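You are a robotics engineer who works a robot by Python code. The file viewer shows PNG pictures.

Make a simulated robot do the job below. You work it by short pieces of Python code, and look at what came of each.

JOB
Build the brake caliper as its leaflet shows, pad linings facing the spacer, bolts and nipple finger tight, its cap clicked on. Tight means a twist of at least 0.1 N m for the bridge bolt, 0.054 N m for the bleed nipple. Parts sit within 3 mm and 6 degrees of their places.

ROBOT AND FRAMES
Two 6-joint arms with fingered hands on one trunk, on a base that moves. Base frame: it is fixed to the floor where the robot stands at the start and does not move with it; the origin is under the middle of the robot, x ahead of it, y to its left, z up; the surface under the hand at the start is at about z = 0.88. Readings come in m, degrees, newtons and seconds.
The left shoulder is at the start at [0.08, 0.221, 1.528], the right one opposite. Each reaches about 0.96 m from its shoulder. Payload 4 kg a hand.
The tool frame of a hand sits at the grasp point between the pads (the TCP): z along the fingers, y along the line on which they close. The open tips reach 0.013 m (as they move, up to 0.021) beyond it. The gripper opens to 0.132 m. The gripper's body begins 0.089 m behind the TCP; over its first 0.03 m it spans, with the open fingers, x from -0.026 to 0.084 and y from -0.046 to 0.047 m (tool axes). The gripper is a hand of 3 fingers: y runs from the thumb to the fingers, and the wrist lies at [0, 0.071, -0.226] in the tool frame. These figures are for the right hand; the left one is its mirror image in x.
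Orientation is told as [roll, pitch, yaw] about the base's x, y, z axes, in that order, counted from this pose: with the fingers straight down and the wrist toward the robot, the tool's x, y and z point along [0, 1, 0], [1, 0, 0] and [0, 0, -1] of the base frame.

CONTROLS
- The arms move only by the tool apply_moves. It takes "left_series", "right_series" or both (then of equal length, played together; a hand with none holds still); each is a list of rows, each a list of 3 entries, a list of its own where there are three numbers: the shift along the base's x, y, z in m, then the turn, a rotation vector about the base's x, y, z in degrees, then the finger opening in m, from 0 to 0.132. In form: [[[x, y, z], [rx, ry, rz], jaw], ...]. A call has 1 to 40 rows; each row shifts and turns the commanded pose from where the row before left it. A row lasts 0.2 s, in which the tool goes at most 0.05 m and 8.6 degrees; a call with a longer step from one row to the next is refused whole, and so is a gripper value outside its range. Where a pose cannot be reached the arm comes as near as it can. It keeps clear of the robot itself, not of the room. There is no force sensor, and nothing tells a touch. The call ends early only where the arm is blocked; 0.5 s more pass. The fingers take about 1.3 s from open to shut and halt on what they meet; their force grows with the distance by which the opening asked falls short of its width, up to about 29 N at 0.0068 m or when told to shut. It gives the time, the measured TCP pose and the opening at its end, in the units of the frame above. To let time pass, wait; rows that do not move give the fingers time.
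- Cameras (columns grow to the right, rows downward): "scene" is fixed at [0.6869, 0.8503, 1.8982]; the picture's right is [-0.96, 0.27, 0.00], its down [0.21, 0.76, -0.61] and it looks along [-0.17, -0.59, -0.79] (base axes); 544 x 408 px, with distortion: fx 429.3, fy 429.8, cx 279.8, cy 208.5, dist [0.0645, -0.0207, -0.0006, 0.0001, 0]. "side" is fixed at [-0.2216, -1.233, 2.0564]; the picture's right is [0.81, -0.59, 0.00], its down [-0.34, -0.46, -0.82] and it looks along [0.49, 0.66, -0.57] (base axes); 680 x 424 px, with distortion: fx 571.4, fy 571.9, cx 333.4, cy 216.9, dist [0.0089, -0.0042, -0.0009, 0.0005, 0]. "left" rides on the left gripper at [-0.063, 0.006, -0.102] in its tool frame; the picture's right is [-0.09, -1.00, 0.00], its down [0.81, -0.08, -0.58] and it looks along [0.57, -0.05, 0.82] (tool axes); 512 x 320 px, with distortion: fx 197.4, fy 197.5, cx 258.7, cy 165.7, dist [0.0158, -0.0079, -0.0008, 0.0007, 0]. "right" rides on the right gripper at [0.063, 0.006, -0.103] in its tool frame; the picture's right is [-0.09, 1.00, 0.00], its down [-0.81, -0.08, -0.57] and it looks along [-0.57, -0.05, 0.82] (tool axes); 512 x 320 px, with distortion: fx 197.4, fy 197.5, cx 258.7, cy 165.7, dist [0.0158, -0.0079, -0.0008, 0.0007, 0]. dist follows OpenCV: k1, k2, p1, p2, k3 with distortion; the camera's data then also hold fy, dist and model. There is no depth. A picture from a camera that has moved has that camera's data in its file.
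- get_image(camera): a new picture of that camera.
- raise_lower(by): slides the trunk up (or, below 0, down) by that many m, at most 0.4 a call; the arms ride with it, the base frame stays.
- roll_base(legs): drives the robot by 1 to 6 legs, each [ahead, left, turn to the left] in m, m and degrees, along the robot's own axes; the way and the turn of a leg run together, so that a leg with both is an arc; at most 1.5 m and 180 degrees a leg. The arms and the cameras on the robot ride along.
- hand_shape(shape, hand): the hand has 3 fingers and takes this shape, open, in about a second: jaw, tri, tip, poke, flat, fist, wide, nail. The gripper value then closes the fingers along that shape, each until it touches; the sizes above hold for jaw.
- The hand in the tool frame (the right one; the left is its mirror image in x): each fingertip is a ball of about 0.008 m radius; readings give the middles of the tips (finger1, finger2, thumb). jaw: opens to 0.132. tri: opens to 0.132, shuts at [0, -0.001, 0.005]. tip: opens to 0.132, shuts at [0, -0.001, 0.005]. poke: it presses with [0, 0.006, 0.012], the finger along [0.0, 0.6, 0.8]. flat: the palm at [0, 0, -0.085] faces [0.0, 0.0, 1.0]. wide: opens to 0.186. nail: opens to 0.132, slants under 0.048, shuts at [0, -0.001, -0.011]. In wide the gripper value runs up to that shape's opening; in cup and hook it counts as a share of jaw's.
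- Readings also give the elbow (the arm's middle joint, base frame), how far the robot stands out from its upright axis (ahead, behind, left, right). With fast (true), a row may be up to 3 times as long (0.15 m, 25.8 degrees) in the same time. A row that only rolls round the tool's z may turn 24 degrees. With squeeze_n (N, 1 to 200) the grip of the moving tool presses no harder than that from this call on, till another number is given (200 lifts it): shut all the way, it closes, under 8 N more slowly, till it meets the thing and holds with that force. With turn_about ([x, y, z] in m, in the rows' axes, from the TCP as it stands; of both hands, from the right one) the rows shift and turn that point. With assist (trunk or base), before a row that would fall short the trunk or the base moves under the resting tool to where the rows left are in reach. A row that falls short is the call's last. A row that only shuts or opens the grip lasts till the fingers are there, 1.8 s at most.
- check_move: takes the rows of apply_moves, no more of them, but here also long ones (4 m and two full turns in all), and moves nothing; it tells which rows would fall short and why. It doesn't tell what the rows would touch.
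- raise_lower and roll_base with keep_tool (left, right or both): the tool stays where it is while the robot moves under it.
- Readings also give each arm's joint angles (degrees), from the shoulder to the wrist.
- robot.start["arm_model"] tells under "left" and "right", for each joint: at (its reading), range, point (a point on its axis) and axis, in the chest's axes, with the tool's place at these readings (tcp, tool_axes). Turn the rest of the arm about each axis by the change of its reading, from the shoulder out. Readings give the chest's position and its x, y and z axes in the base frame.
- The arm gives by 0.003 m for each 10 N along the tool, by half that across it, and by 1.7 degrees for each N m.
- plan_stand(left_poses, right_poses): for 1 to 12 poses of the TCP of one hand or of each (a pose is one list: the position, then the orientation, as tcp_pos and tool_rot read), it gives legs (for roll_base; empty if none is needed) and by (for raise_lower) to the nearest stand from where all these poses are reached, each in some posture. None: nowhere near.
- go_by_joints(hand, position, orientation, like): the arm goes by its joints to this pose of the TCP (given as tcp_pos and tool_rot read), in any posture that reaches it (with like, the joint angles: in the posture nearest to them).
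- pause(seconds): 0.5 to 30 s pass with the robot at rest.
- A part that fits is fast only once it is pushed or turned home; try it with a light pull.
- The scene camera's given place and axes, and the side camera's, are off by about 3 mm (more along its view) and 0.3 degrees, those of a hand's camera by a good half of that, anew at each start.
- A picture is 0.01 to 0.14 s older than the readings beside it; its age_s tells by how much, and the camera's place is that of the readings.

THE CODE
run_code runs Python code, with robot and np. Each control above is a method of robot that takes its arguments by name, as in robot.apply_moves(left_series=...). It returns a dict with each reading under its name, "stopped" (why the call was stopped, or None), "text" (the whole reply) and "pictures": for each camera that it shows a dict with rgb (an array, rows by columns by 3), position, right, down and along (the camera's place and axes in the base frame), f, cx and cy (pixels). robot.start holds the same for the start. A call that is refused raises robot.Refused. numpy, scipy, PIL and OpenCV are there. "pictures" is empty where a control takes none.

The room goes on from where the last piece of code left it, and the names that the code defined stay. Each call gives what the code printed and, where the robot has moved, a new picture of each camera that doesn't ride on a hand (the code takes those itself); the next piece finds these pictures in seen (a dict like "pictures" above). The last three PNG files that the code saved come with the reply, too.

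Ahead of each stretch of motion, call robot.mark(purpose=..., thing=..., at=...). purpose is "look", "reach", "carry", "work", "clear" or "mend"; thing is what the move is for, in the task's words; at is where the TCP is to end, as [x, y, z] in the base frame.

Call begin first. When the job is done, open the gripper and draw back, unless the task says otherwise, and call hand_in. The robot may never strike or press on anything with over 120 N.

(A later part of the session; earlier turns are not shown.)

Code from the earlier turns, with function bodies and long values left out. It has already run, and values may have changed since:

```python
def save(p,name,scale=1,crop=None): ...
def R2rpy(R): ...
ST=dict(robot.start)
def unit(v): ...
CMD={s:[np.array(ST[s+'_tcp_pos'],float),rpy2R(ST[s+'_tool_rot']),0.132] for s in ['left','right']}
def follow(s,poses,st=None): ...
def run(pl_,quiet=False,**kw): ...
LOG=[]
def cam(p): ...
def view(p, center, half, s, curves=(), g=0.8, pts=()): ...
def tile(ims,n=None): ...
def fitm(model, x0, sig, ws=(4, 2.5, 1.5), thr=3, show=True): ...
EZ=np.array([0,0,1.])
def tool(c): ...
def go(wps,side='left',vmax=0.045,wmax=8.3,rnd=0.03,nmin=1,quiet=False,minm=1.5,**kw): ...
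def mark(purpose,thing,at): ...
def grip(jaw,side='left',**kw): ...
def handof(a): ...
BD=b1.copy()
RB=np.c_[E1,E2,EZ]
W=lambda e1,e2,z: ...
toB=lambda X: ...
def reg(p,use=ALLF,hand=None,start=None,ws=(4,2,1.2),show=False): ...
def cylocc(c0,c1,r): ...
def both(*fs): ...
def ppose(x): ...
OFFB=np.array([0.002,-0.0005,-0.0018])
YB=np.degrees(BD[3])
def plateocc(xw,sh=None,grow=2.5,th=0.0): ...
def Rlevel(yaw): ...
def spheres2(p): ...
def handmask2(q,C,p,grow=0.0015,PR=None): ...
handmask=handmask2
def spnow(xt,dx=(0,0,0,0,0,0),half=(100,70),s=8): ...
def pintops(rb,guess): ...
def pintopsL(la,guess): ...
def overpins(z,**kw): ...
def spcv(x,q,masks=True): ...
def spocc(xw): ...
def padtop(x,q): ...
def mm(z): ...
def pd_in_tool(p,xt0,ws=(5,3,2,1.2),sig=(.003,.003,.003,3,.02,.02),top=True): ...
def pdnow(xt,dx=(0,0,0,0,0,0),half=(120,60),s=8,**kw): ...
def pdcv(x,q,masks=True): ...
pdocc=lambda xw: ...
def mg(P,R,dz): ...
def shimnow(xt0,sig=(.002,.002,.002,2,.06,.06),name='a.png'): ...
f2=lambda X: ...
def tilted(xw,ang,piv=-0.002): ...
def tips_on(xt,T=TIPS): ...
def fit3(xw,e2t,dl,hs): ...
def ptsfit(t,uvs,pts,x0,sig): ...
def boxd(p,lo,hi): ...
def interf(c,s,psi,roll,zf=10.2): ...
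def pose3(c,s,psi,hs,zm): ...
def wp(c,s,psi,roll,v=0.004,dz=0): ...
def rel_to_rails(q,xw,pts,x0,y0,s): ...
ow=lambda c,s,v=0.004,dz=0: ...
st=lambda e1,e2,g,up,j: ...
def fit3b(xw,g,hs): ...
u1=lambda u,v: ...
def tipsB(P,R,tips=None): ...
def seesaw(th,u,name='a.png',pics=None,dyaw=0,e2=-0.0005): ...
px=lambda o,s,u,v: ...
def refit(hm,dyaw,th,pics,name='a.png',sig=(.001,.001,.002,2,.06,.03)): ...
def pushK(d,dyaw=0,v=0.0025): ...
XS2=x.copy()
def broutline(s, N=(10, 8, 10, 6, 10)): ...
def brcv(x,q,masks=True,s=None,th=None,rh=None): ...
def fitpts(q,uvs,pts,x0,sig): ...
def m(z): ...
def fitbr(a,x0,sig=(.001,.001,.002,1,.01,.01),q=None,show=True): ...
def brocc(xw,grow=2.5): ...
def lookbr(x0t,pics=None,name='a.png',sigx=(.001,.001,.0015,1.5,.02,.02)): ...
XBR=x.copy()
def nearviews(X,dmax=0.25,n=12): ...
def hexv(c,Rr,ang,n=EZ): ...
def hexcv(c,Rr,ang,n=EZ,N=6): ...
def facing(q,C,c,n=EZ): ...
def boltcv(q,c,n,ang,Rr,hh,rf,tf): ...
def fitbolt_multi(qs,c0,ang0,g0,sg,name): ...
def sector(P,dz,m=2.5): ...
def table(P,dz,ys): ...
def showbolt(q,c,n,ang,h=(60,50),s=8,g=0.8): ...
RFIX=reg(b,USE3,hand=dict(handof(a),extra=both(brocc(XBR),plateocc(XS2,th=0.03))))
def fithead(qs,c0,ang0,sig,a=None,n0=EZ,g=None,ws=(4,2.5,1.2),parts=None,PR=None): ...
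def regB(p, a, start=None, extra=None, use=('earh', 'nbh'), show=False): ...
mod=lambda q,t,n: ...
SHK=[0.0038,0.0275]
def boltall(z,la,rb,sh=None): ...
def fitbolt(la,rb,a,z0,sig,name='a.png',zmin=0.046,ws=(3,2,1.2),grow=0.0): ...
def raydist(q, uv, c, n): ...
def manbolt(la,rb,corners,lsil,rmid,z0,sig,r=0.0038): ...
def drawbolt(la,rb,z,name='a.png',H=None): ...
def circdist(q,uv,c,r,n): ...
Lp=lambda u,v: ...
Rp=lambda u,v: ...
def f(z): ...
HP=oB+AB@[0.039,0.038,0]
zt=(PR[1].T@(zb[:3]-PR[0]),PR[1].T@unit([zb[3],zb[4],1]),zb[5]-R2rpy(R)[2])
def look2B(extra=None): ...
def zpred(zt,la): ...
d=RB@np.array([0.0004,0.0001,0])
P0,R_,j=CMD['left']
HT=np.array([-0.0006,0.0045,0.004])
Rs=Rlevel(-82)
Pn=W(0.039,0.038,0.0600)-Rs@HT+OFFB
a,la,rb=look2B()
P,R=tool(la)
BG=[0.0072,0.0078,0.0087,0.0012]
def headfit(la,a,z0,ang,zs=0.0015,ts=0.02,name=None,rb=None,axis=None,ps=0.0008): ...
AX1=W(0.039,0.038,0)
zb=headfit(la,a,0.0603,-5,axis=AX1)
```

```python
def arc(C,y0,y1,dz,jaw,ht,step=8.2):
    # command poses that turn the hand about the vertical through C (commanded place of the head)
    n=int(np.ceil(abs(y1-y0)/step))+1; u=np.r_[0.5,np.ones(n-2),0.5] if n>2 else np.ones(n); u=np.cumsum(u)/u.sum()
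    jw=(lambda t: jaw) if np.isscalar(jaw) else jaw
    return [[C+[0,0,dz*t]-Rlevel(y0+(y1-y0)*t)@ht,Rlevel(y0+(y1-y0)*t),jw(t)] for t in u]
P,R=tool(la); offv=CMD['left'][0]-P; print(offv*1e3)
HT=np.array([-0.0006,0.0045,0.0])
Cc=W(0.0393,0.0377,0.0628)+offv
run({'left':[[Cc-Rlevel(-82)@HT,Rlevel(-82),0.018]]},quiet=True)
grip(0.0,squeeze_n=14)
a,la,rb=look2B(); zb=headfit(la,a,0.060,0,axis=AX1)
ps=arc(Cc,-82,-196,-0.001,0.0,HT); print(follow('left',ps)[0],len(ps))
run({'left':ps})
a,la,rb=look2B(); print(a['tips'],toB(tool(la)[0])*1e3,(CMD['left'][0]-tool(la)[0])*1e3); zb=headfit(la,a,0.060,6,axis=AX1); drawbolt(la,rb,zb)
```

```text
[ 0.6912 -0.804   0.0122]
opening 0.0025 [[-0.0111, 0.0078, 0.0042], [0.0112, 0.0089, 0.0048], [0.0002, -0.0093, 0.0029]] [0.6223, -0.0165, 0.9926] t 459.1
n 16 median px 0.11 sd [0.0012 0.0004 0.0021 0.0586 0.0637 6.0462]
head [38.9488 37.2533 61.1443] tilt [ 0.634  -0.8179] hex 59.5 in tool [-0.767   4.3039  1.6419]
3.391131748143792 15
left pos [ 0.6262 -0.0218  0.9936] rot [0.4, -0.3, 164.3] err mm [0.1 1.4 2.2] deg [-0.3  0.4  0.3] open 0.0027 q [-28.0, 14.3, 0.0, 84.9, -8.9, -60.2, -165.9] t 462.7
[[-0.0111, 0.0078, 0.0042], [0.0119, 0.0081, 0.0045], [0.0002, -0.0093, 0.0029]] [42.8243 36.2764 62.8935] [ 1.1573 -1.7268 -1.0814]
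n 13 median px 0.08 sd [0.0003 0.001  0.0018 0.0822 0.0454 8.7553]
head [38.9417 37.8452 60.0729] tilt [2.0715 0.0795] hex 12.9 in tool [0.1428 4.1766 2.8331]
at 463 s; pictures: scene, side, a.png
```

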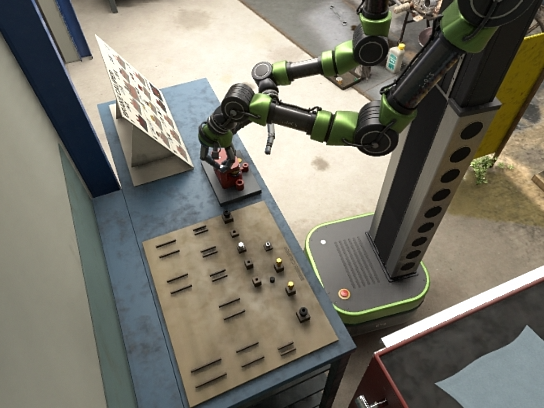

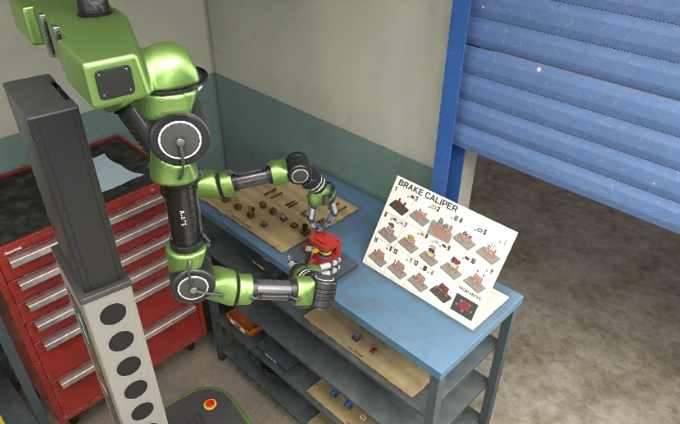

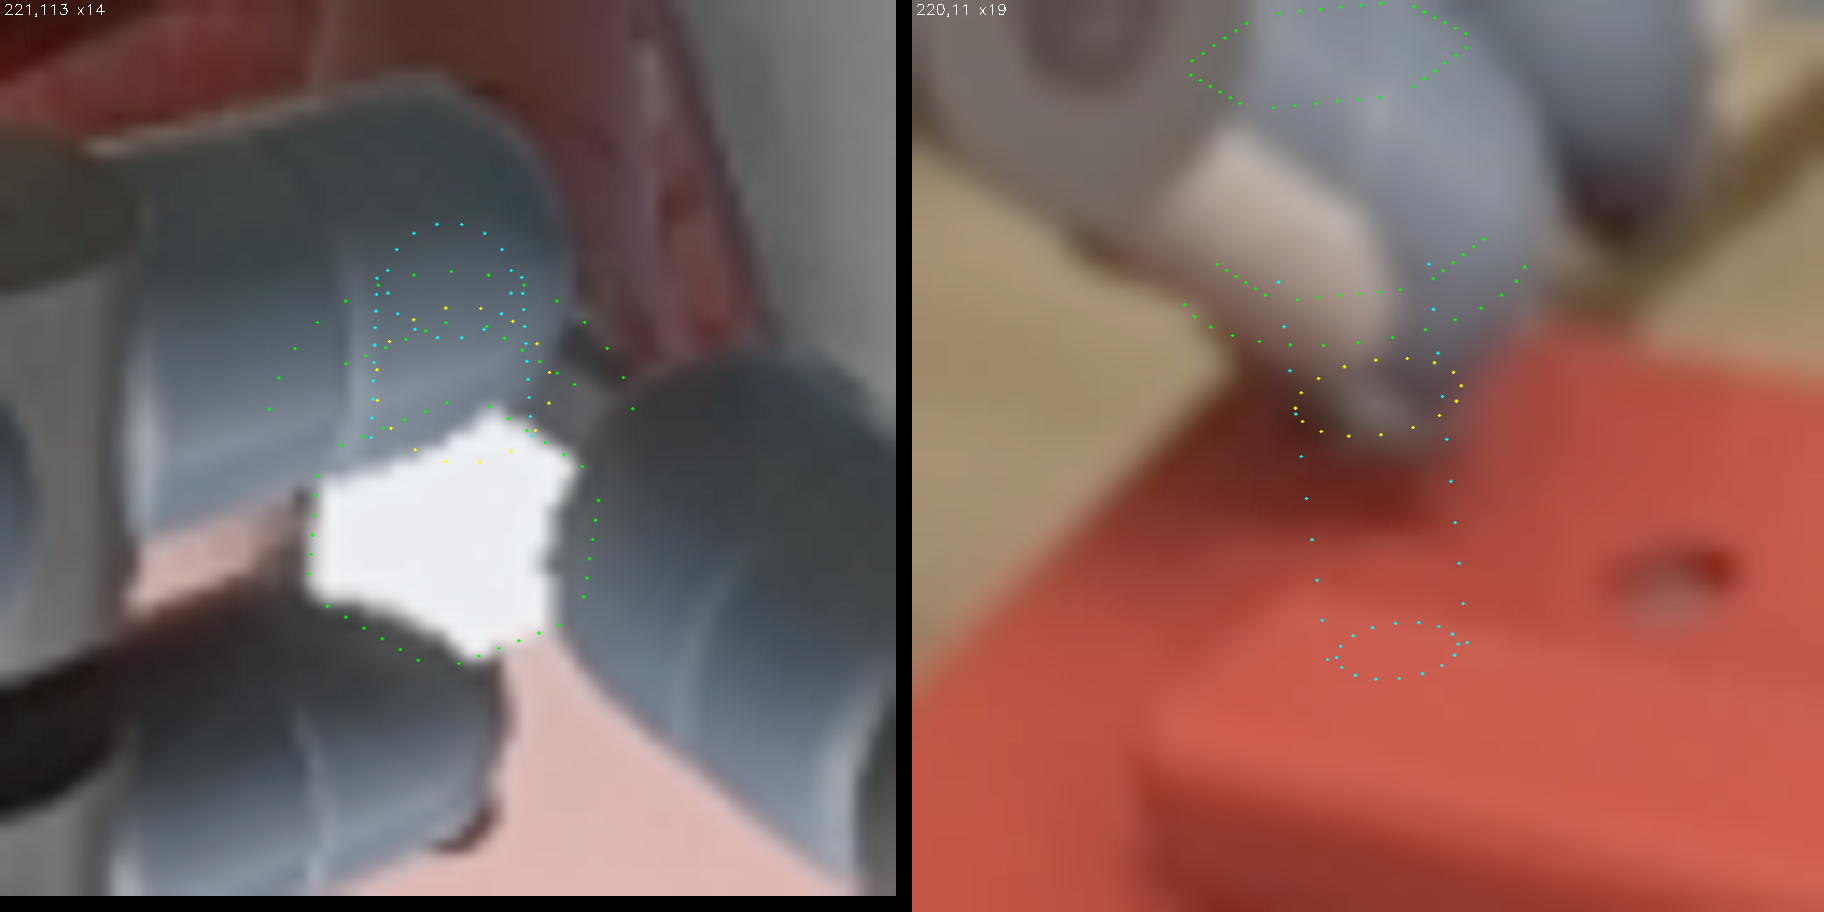

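```python
def headfit2(views,axis,z0,ang,name='a.png',ts=0.02,g=None,ps=0.0008,zs=0.002,flange=True):
    g=g or BG; z=np.r_[axis+[0,0,z0],0,0,ang]
    K=[[k&handmask(la,C,a,grow=0.0,PR=tool(la))&(i<6 or (i==12 and flange)) for i,(C,cl,k) in enumerate(boltcv(la,z[:3],EZ,z[5],*g))] for a,la in views]
    m=lambda z:[(la,C,'any',cl,k) for (a,la),Kk in zip(views,K) for (C,cl,_),k in zip(boltcv(la,z[:3],[z[3],z[4],1],z[5],*g),Kk)]
    z,E=fitm(m,z,[ps,ps,zs,ts,ts,8],ws=(3.5,2.5,1.5,1.0),thr=2); M=m(z); PR=tool(views[-1][1])
    print('head',toB(z[:3])*1e3,'tilt',np.degrees(RB.T@[z[3],z[4],1])[:2],'hex',round(z[5]%60,1),'in tool',PR[1].T@(z[:3]-PR[0])*1e3)
    save(tile([view(la,z[:3]-[0,0,0.004],(30,30),12,[np.vstack([k[1][k[4]] for k in M if k[0] is la]),la['feat']],g=0.7) for a,la in views]),name); return z
grip(0.019)
a1,la1,rb=look2B()
Cc1=Cc-[0,0,0.001]
run({'left':arc(Cc1,-196,-80,0.0,0.019,HT)})
a,la,rb=look2B(); print(toB(tool(la)[0])*1e3,(CMD['left'][0]-tool(la)[0])*1e3)
zb=headfit2([(a1,la1),(a,la)],AX1,0.0595,13)
```

```text
opening 0.0191 [[-0.0119, 0.0183, 0.0052], [0.012, 0.018, 0.0045], [0.0005, -0.0181, 0.004]] [0.6253, -0.0221, 0.9903] t 464.2
left pos [ 0.6219 -0.0171  0.9941] rot [-0.1, 0.1, -80.0] err mm [ 0.1 -0.3  2.7] deg [0.1 0.1 0. ] open 0.019 q [-31.9, 33.4, 0.0, 55.5, -31.9, -114.5, -54.9] t 467.9
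[39.9549 42.7204 62.2507] [ 0.5849 -1.3305 -0.4385]
n 80 median px 0.23 sd [0.0002 0.0002 0.0003 0.0376 0.0276 3.6742]
head [39.1316 38.0024 60.055 ] tilt [-3.999   0.8241] hex 12.1 in tool [-0.8929  4.7127  2.18  ]
at 468 s; pictures: scene, side, a.png
```

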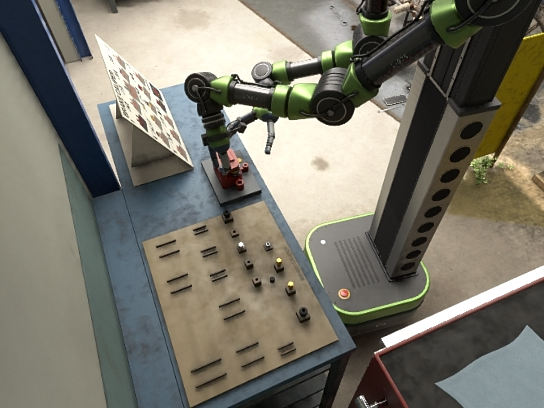

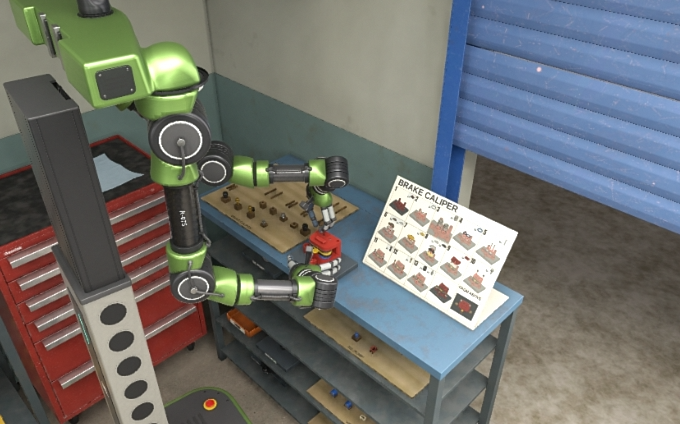

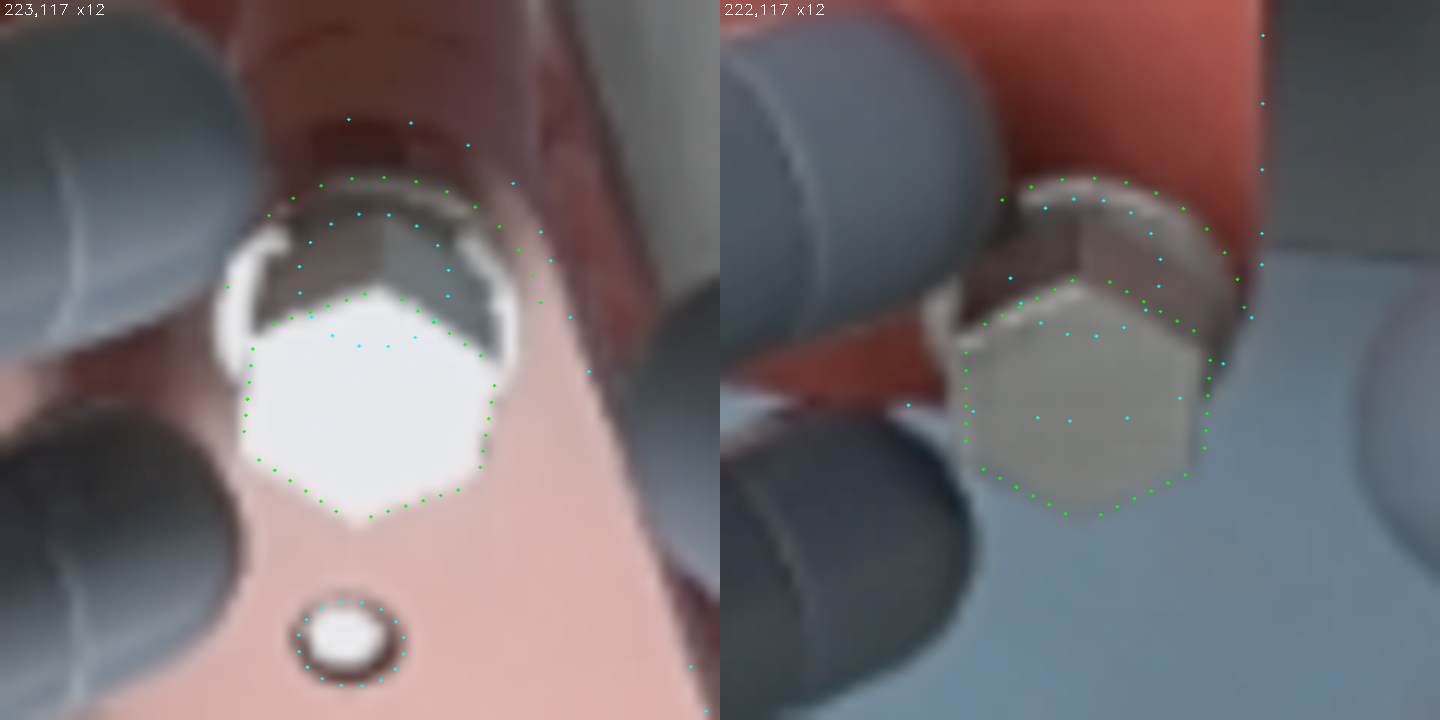

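```python
rs=[p for p in LOG if p['side']=='right'][-6:]; print([p['i'] for p in rs])
def rv(p): return dict(RFIX,rgb=p['rgb'],f32=p['f32'])
save(tile([view(rv(p),W(0.039,0.038,0.054),(20,16),24,[np.vstack(hexcv(W(0.039,0.038,0.060),0.0072,an))],g=0.6) for p,an in ((rs[1],0),(rs[-1],12))]),'a.png')
BOC=both(cylocc(W(0.039,0.038,0.064),W(0.039,0.038,0.045),0.011),cylocc(W(0.039,-0.038,0.064),W(0.039,-0.038,0.045),0.011))
B1OC=cylocc(W(0.039,0.038,0.064),W(0.039,0.038,0.045),0.011)
aa=LOG[rs[1]['i']-1]
for p,an in ((aa,0),(a1,12),(a,12)):
    l=regB(p,p,extra=B1OC); headfit(l,p,0.060,an,axis=AX1,ps=0.0001,ts=0.002)
```

```text
[349, 351, 353, 355, 357, 359]
n 37 median px 0.15 sd [0.0002 0.0002 0.0005 0.0041 0.004  4.1077]
head [38.8762 37.121  61.2985] tilt [-0.0188  0.0003] hex 0.5 in tool [-2.0456  5.4803  0.8859]
n 42 median px 0.10 sd [0.0002 0.0002 0.0004 0.004  0.004  3.727 ]
head [39.1716 37.977  60.2515] tilt [-0.0052 -0.001 ] hex 12.1 in tool [-0.7413  4.161   1.8137]
n 43 median px 0.19 sd [0.0002 0.0002 0.0005 0.0041 0.004  4.3625]
head [38.8789 37.1883 61.1562] tilt [-0.0178 -0.0087] hex 12.7 in tool [-1.1771  5.4845  1.0254]
at 468 s; pictures: a.png
```

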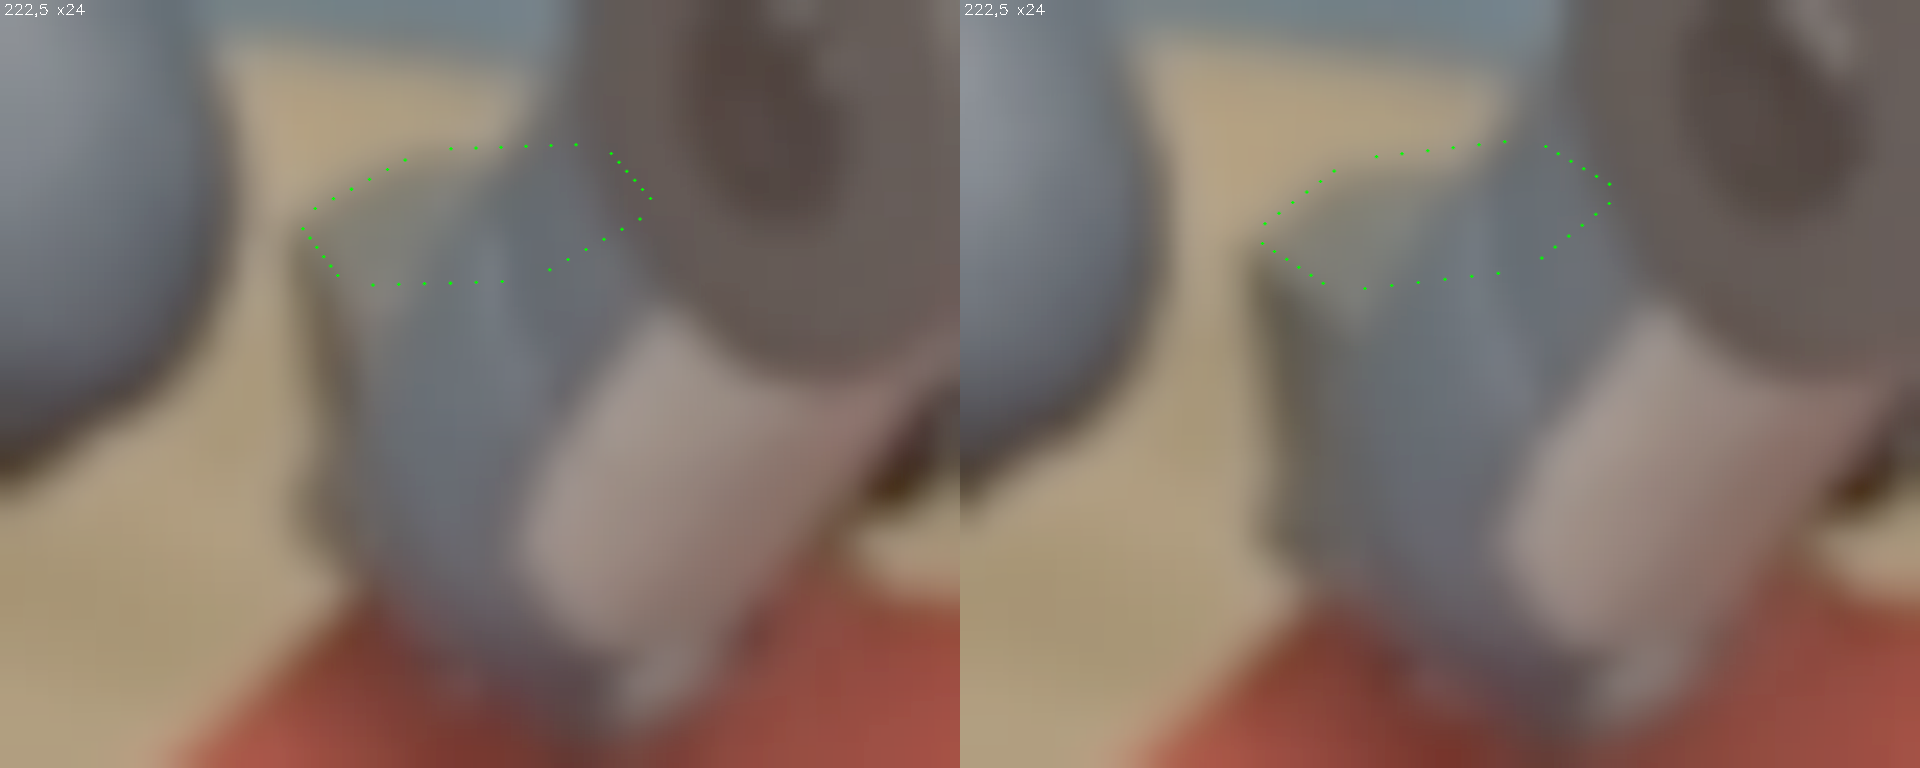

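```python
def stroke(C,y0,y1,dz,sq,ht=HT,jaw=0.019,back=None,grip0=0.0):
    grip(grip0,squeeze_n=sq)
    run({'left':arc(C,y0,y1,dz,grip0,ht)}); g=look2B(B1OC); print('held tips',g[0]['tips'],'tcp',toB(tool(g[1])[0])*1e3)
    grip(jaw); e=look2B(B1OC)
    return g,e
g,e=stroke(Cc1,-80,-197,-0.0007,14)
zb=headfit(e[1],e[0],0.0595,13,axis=AX1,ps=0.0001,ts=0.002)
save(tile([view(rv(p),W(0.039,0.038,0.054),(20,16),24,[np.vstack(hexcv(W(0.039,0.038,0.060),0.0072,12))],g=0.6) for p in (LOG[357],LOG[-1])]),'a.png')
save(tile([view(l,W(0.039,0.038,0.056),(30,30),12,[np.vstack(hexcv(W(0.039,0.038,0.060),0.0072,12))],g=0.7) for l in (la1,e[1])]),'b.png')
```

```text
opening 0.0 [[-0.0121, 0.0092, 0.0051], [0.0123, 0.0087, 0.0053], [-0.0001, -0.0085, 0.0038]] [0.6221, -0.017, 0.9944] t 469.3
left pos [ 0.627  -0.022   0.9926] rot [0.0, -0.1, 163.2] err mm [0.9 1.3 1.9] deg [0.  0.1 0.2] open 0.0 q [-28.1, 14.2, 0.0, 84.9, -8.4, -59.9, -167.2] t 473.1
held tips [[-0.0121, 0.0092, 0.0051], [0.0122, 0.0079, 0.0047], [-0.0001, -0.0085, 0.0038]] tcp [43.5159 35.2747 62.569 ]
opening 0.0193 [[-0.0119, 0.0179, 0.0053], [0.0116, 0.0182, 0.0047], [0.0, -0.0193, 0.0039]] [0.6265, -0.0212, 0.9928] t 474.4
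n 41 median px 0.11 sd [0.0002 0.0002 0.0005 0.004  0.004  3.8077]
head [38.9531 38.0438 59.6779] tilt [0.0001 0.0003] hex 16.6 in tool [0.2661 4.352  3.3266]
at 474 s; pictures: scene, side, a.png, b.png
```

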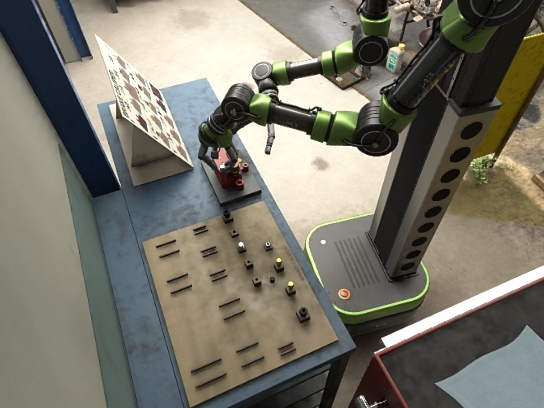

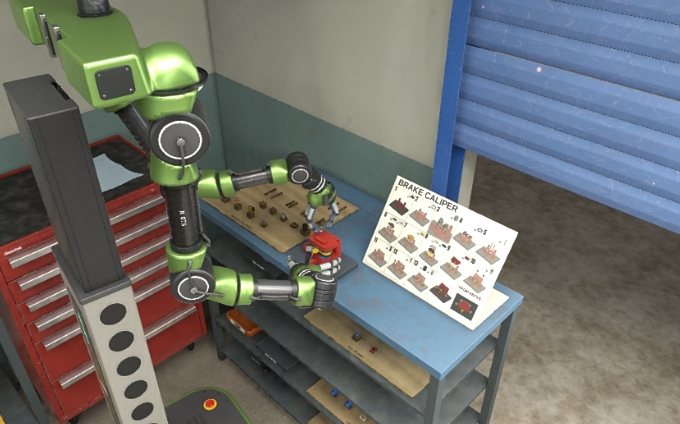

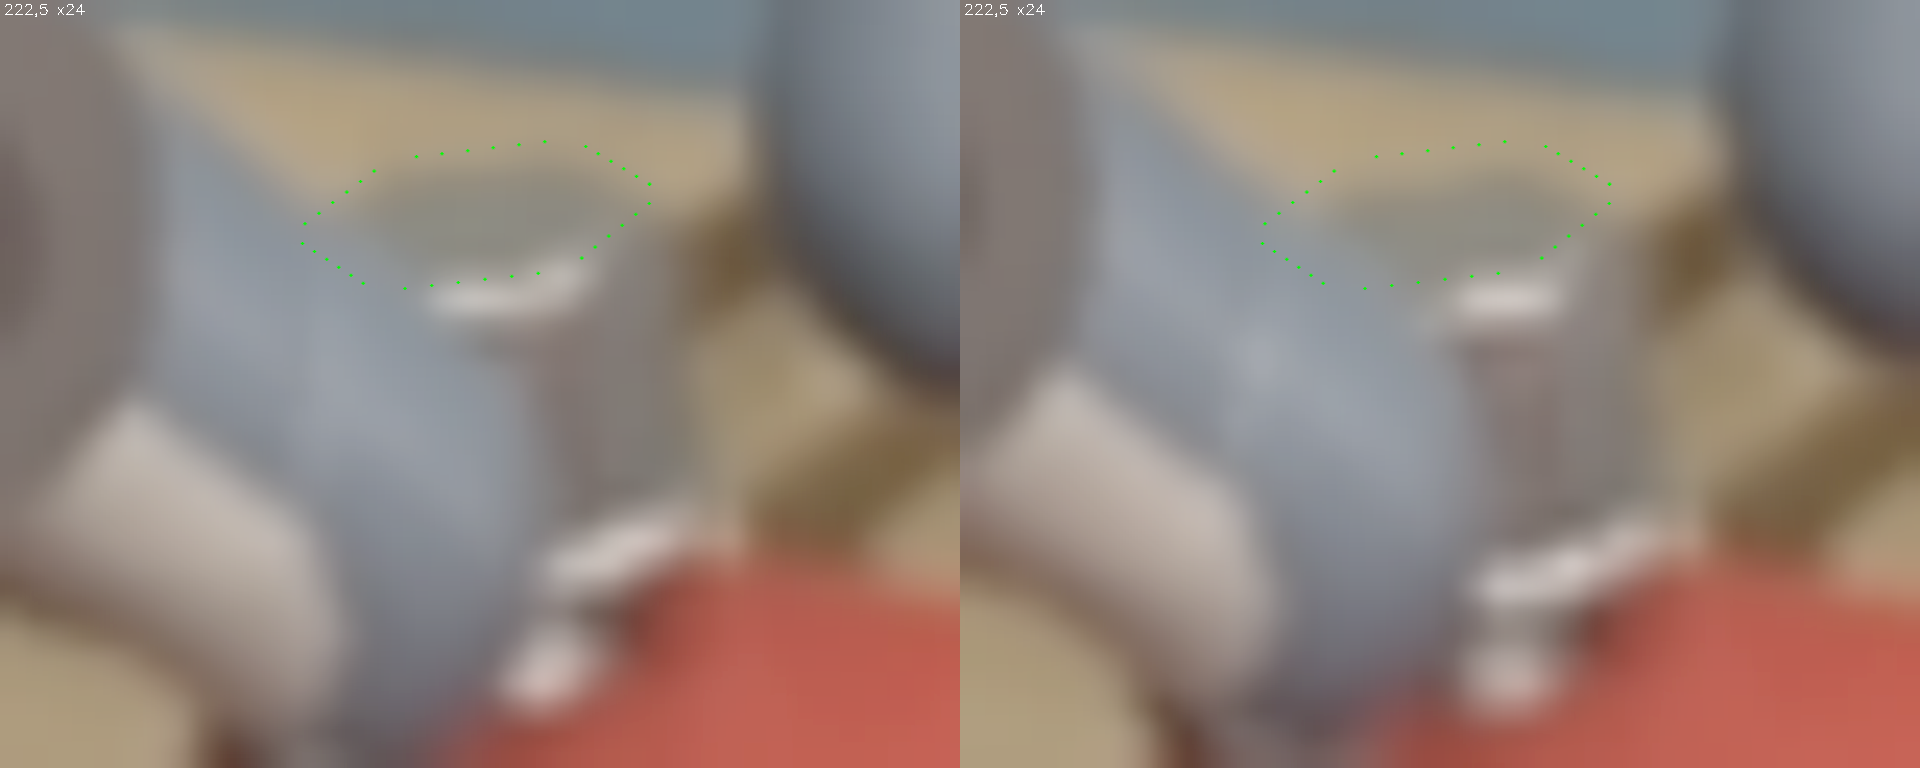

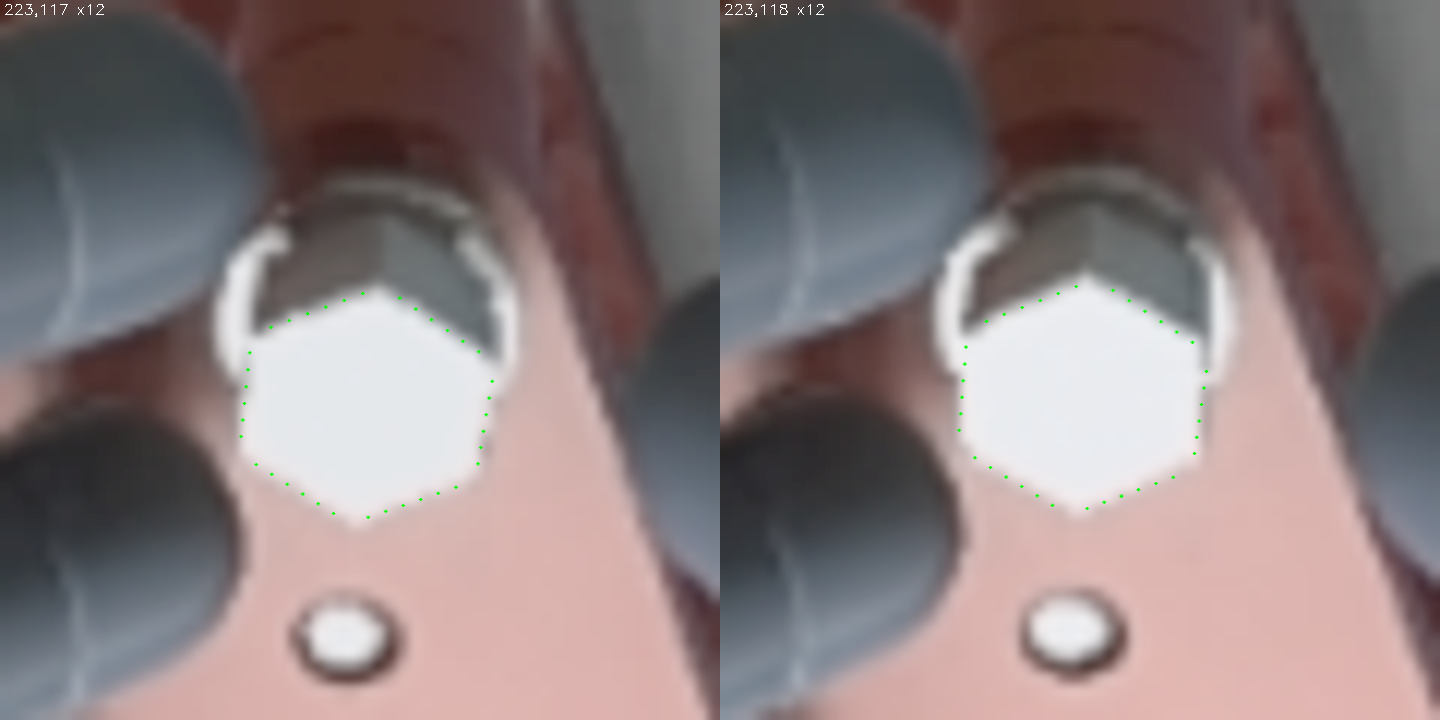

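```python
Cc1=Cc1-[0,0,0.0007]; hexa=16.6; hz=0.0597
def cycle(C,ax,y0,y1,dz,sq,hexa,hz,occ,jaw=0.019,ht=HT,step=8.2):
    ycur=R2rpy(CMD['left'][1])[2]; ycur=ycur-360 if ycur>0 else ycur
    if abs(ycur-y0)>1: run({'left':arc(C,ycur,y0,0.0,jaw,ht,step=15)},quiet=True,fast=True)
    run({'left':[[C-Rlevel(y0)@ht,Rlevel(y0),0.0]]+arc(C,y0,y1,dz,0.0,ht,step=step)},quiet=True,squeeze_n=sq); tips=ST['left_fingertips']; op=ST['left_opening']; rot=ST['left_tool_rot']
    g=look2B(occ)
    run({'left':[[*CMD['left'][:2],jaw]]},quiet=True); e=look2B(occ)
    print('t',ST['time'],'held',op,np.round(np.array(tips)*1e3,1).tolist(),'tcp held',toB(tool(g[1])[0])*1e3,'open',toB(tool(e[1])[0])*1e3)
    z=headfit(e[1],e[0],hz,(hexa+y1-y0)%60,axis=ax,ps=0.0001,ts=0.002)
    return z,g,e
for k in range(4):
    z,g,e=cycle(Cc1,AX1,-80,-197,-0.0005,14,hexa,hz-0.0005,B1OC); Cc1=Cc1-[0,0,0.0005]; hexa=z[5]%60; hz=z[2]-BD[2]
save(tile([view(e[1],W(0.039,0.038,0.056),(30,30),14,[np.vstack(hexcv(z[:3],0.0072,z[5]))],g=0.7),view(e[2],W(0.039,0.038,0.054),(24,20),20,[np.vstack(hexcv(z[:3],0.0072,z[5]))],g=0.6)]),'a.png')
```

```text
t 483.2 held 0.0017 [[-11.7, 10.3, 5.0], [12.5, 7.6, 5.0], [0.2, -7.4, 4.4]] tcp held [42.9464 35.3036 62.1321] open [42.384  36.5763 63.4694]
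n 41 median px 0.14 sd [0.0002 0.0002 0.0005 0.004  0.004  4.2495]
head [39.1107 37.958  59.3588] tilt [-0.0055 -0.0087] hex 17.6 in tool [0.1613 3.5575 4.1036]
t 491.6 held 0.0018 [[-12.5, 8.9, 4.3], [12.0, 7.5, 5.1], [1.3, -8.9, 3.4]] tcp held [42.6962 35.5747 62.0471] open [43.2183 36.5594 62.4668]
n 43 median px 0.11 sd [0.0001 0.0002 0.0004 0.004  0.004  3.6389]
head [39.0224 38.0136 58.8987] tilt [-0.0002 -0.0009] hex 19.4 in tool [0.4976 4.4125 3.5685]
t 500.3 held 0.0019 [[-12.1, 10.4, 5.4], [12.2, 6.4, 4.4], [0.0, -8.3, 2.4]] tcp held [42.8196 34.5755 61.5288] open [42.601  36.2786 62.7669]
n 41 median px 0.14 sd [0.0002 0.0002 0.0004 0.004  0.004  3.9313]
head [39.0575 38.0035 58.5352] tilt [-0.0033 -0.0043] hex 21.6 in tool [-0.0486  3.9381  4.2342]
t 510.2 held 0.0032 [[-11.5, 9.2, 5.2], [12.1, 8.2, 5.8], [0.1, -8.7, 3.1]] tcp held [43.1754 35.4171 61.5784] open [42.7536 36.3089 62.0736]
n 41 median px 0.18 sd [0.0001 0.0002 0.0004 0.004  0.004  3.9585]
head [39.0113 38.0233 57.9629] tilt [-0.0045 -0.0092] hex 23.7 in tool [0.0322 4.1164 4.1105]
at 510 s; pictures: scene, side, a.png
```

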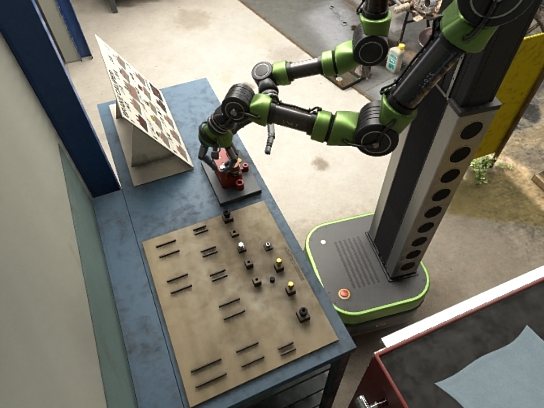

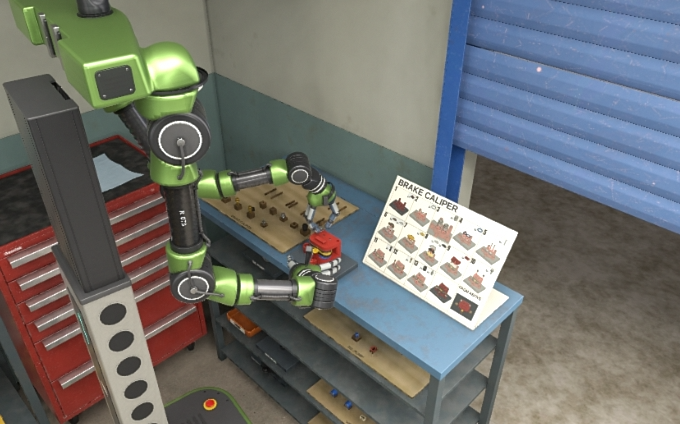

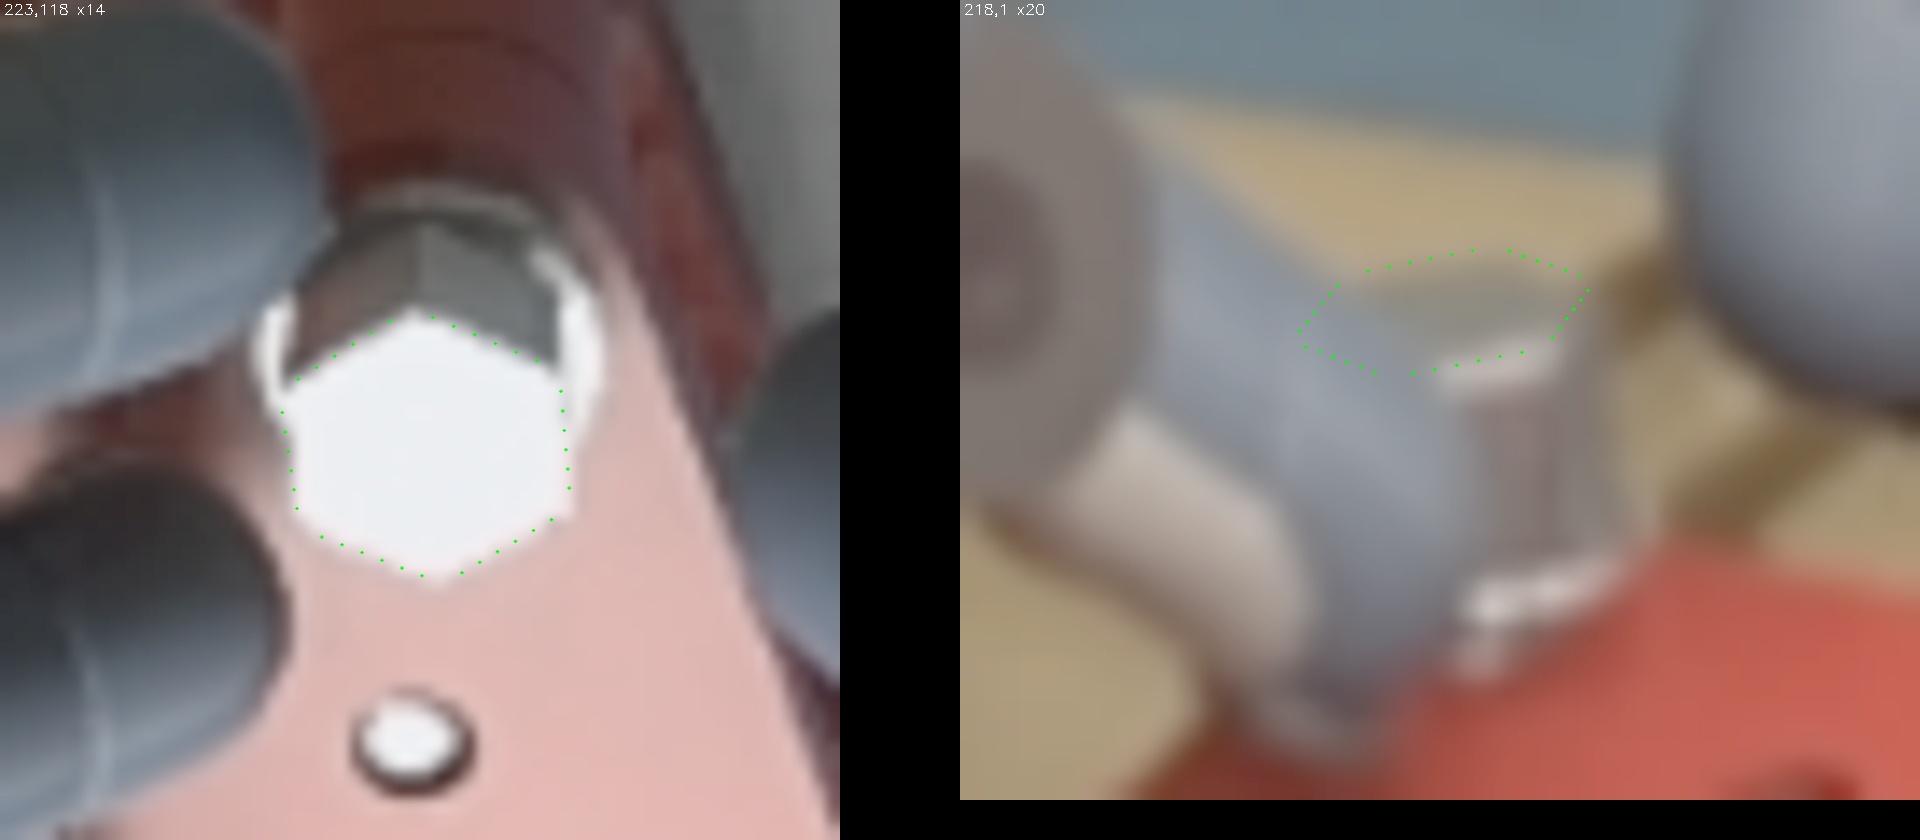

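```python
a,la,rb=e
def brnow(a,la,rb,occ,name='a.png'):
    H=handof(a); hm=lambda q,C: handmask(q,C,a,grow=0.002,PR=tool(la)); H['extra']=both(brocc(XBR),hm,plateocc(XS2,th=0.03),occ)
    l2=reg(a,('earh','nbh'),hand=H); r2=reg(dict(LOG[a['i']+1]),('earh','nbh'),hand=H,start=RFIX); print('reg corr',l2['corr']*1e3,r2['corr']*1e3)
    mk=[k&hm(rb,C)&occ(rb,C) for C,k in zip(*brcv(XBR,rb))]
    m=lambda x:[(rb,C,'any',True,k) for C,k in zip(brcv(x,rb,False)[0],mk)]
    x,E=fitm(m,XBR,[.002,.002,.0002,2,.003,.003],ws=(3,2,1.2)); o,A_=ppose(x)
    print('bolt holes',[toB(o+A_@[0.039,s*0.038,0])*1e3 for s in (1,-1)],'yaw',x[3]-YB)
    save(view(rb,W(0.015,0,0.035),(70,50),12,[np.vstack([k[1][k[4]] for k in m(x)]),np.vstack(brcv(XBR,rb)[0][:5])]),name); return x
xnow=brnow(a,la,rb,B1OC)
p0=[p for p in LOG if p['side']=='right' and p['i']<345][-1]
for p in (LOG[331],p0):
    if p['side']=='right': print(p['i']); brnow(LOG[p['i']-1],cam(LOG[p['i']-1]),rv(p),B1OC,'c.png')
```

```text
reg corr [-1.7041  0.7094  0.2928 -0.9196 -0.5316 -0.4071] [ 0.2429  0.2377 -0.1218  0.2462 -0.3749  0.822 ]
n 153 median px 0.10 sd [0.0004 0.0003 0.0003 0.6075 0.0035 0.0057]
bolt holes [array([38.8818, 37.9696, 45.3076]), array([ 38.9322, -38.0303,  45.4304])] yaw 0.039784926228991324
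343
reg corr [ 1.5043 -1.6342  0.3587  0.5732 -0.297   4.0649] [ 0.3994  0.3514 -0.3159  0.2072 -0.2929  0.6876]
n 154 median px 0.10 sd [0.0004 0.0003 0.0003 0.5784 0.0034 0.0051]
bolt holes [array([38.8836, 38.2752, 45.2956]), array([ 39.0596, -37.7246,  45.3882])] yaw 0.13406025214067263
at 510 s; pictures: a.png, c.png
```

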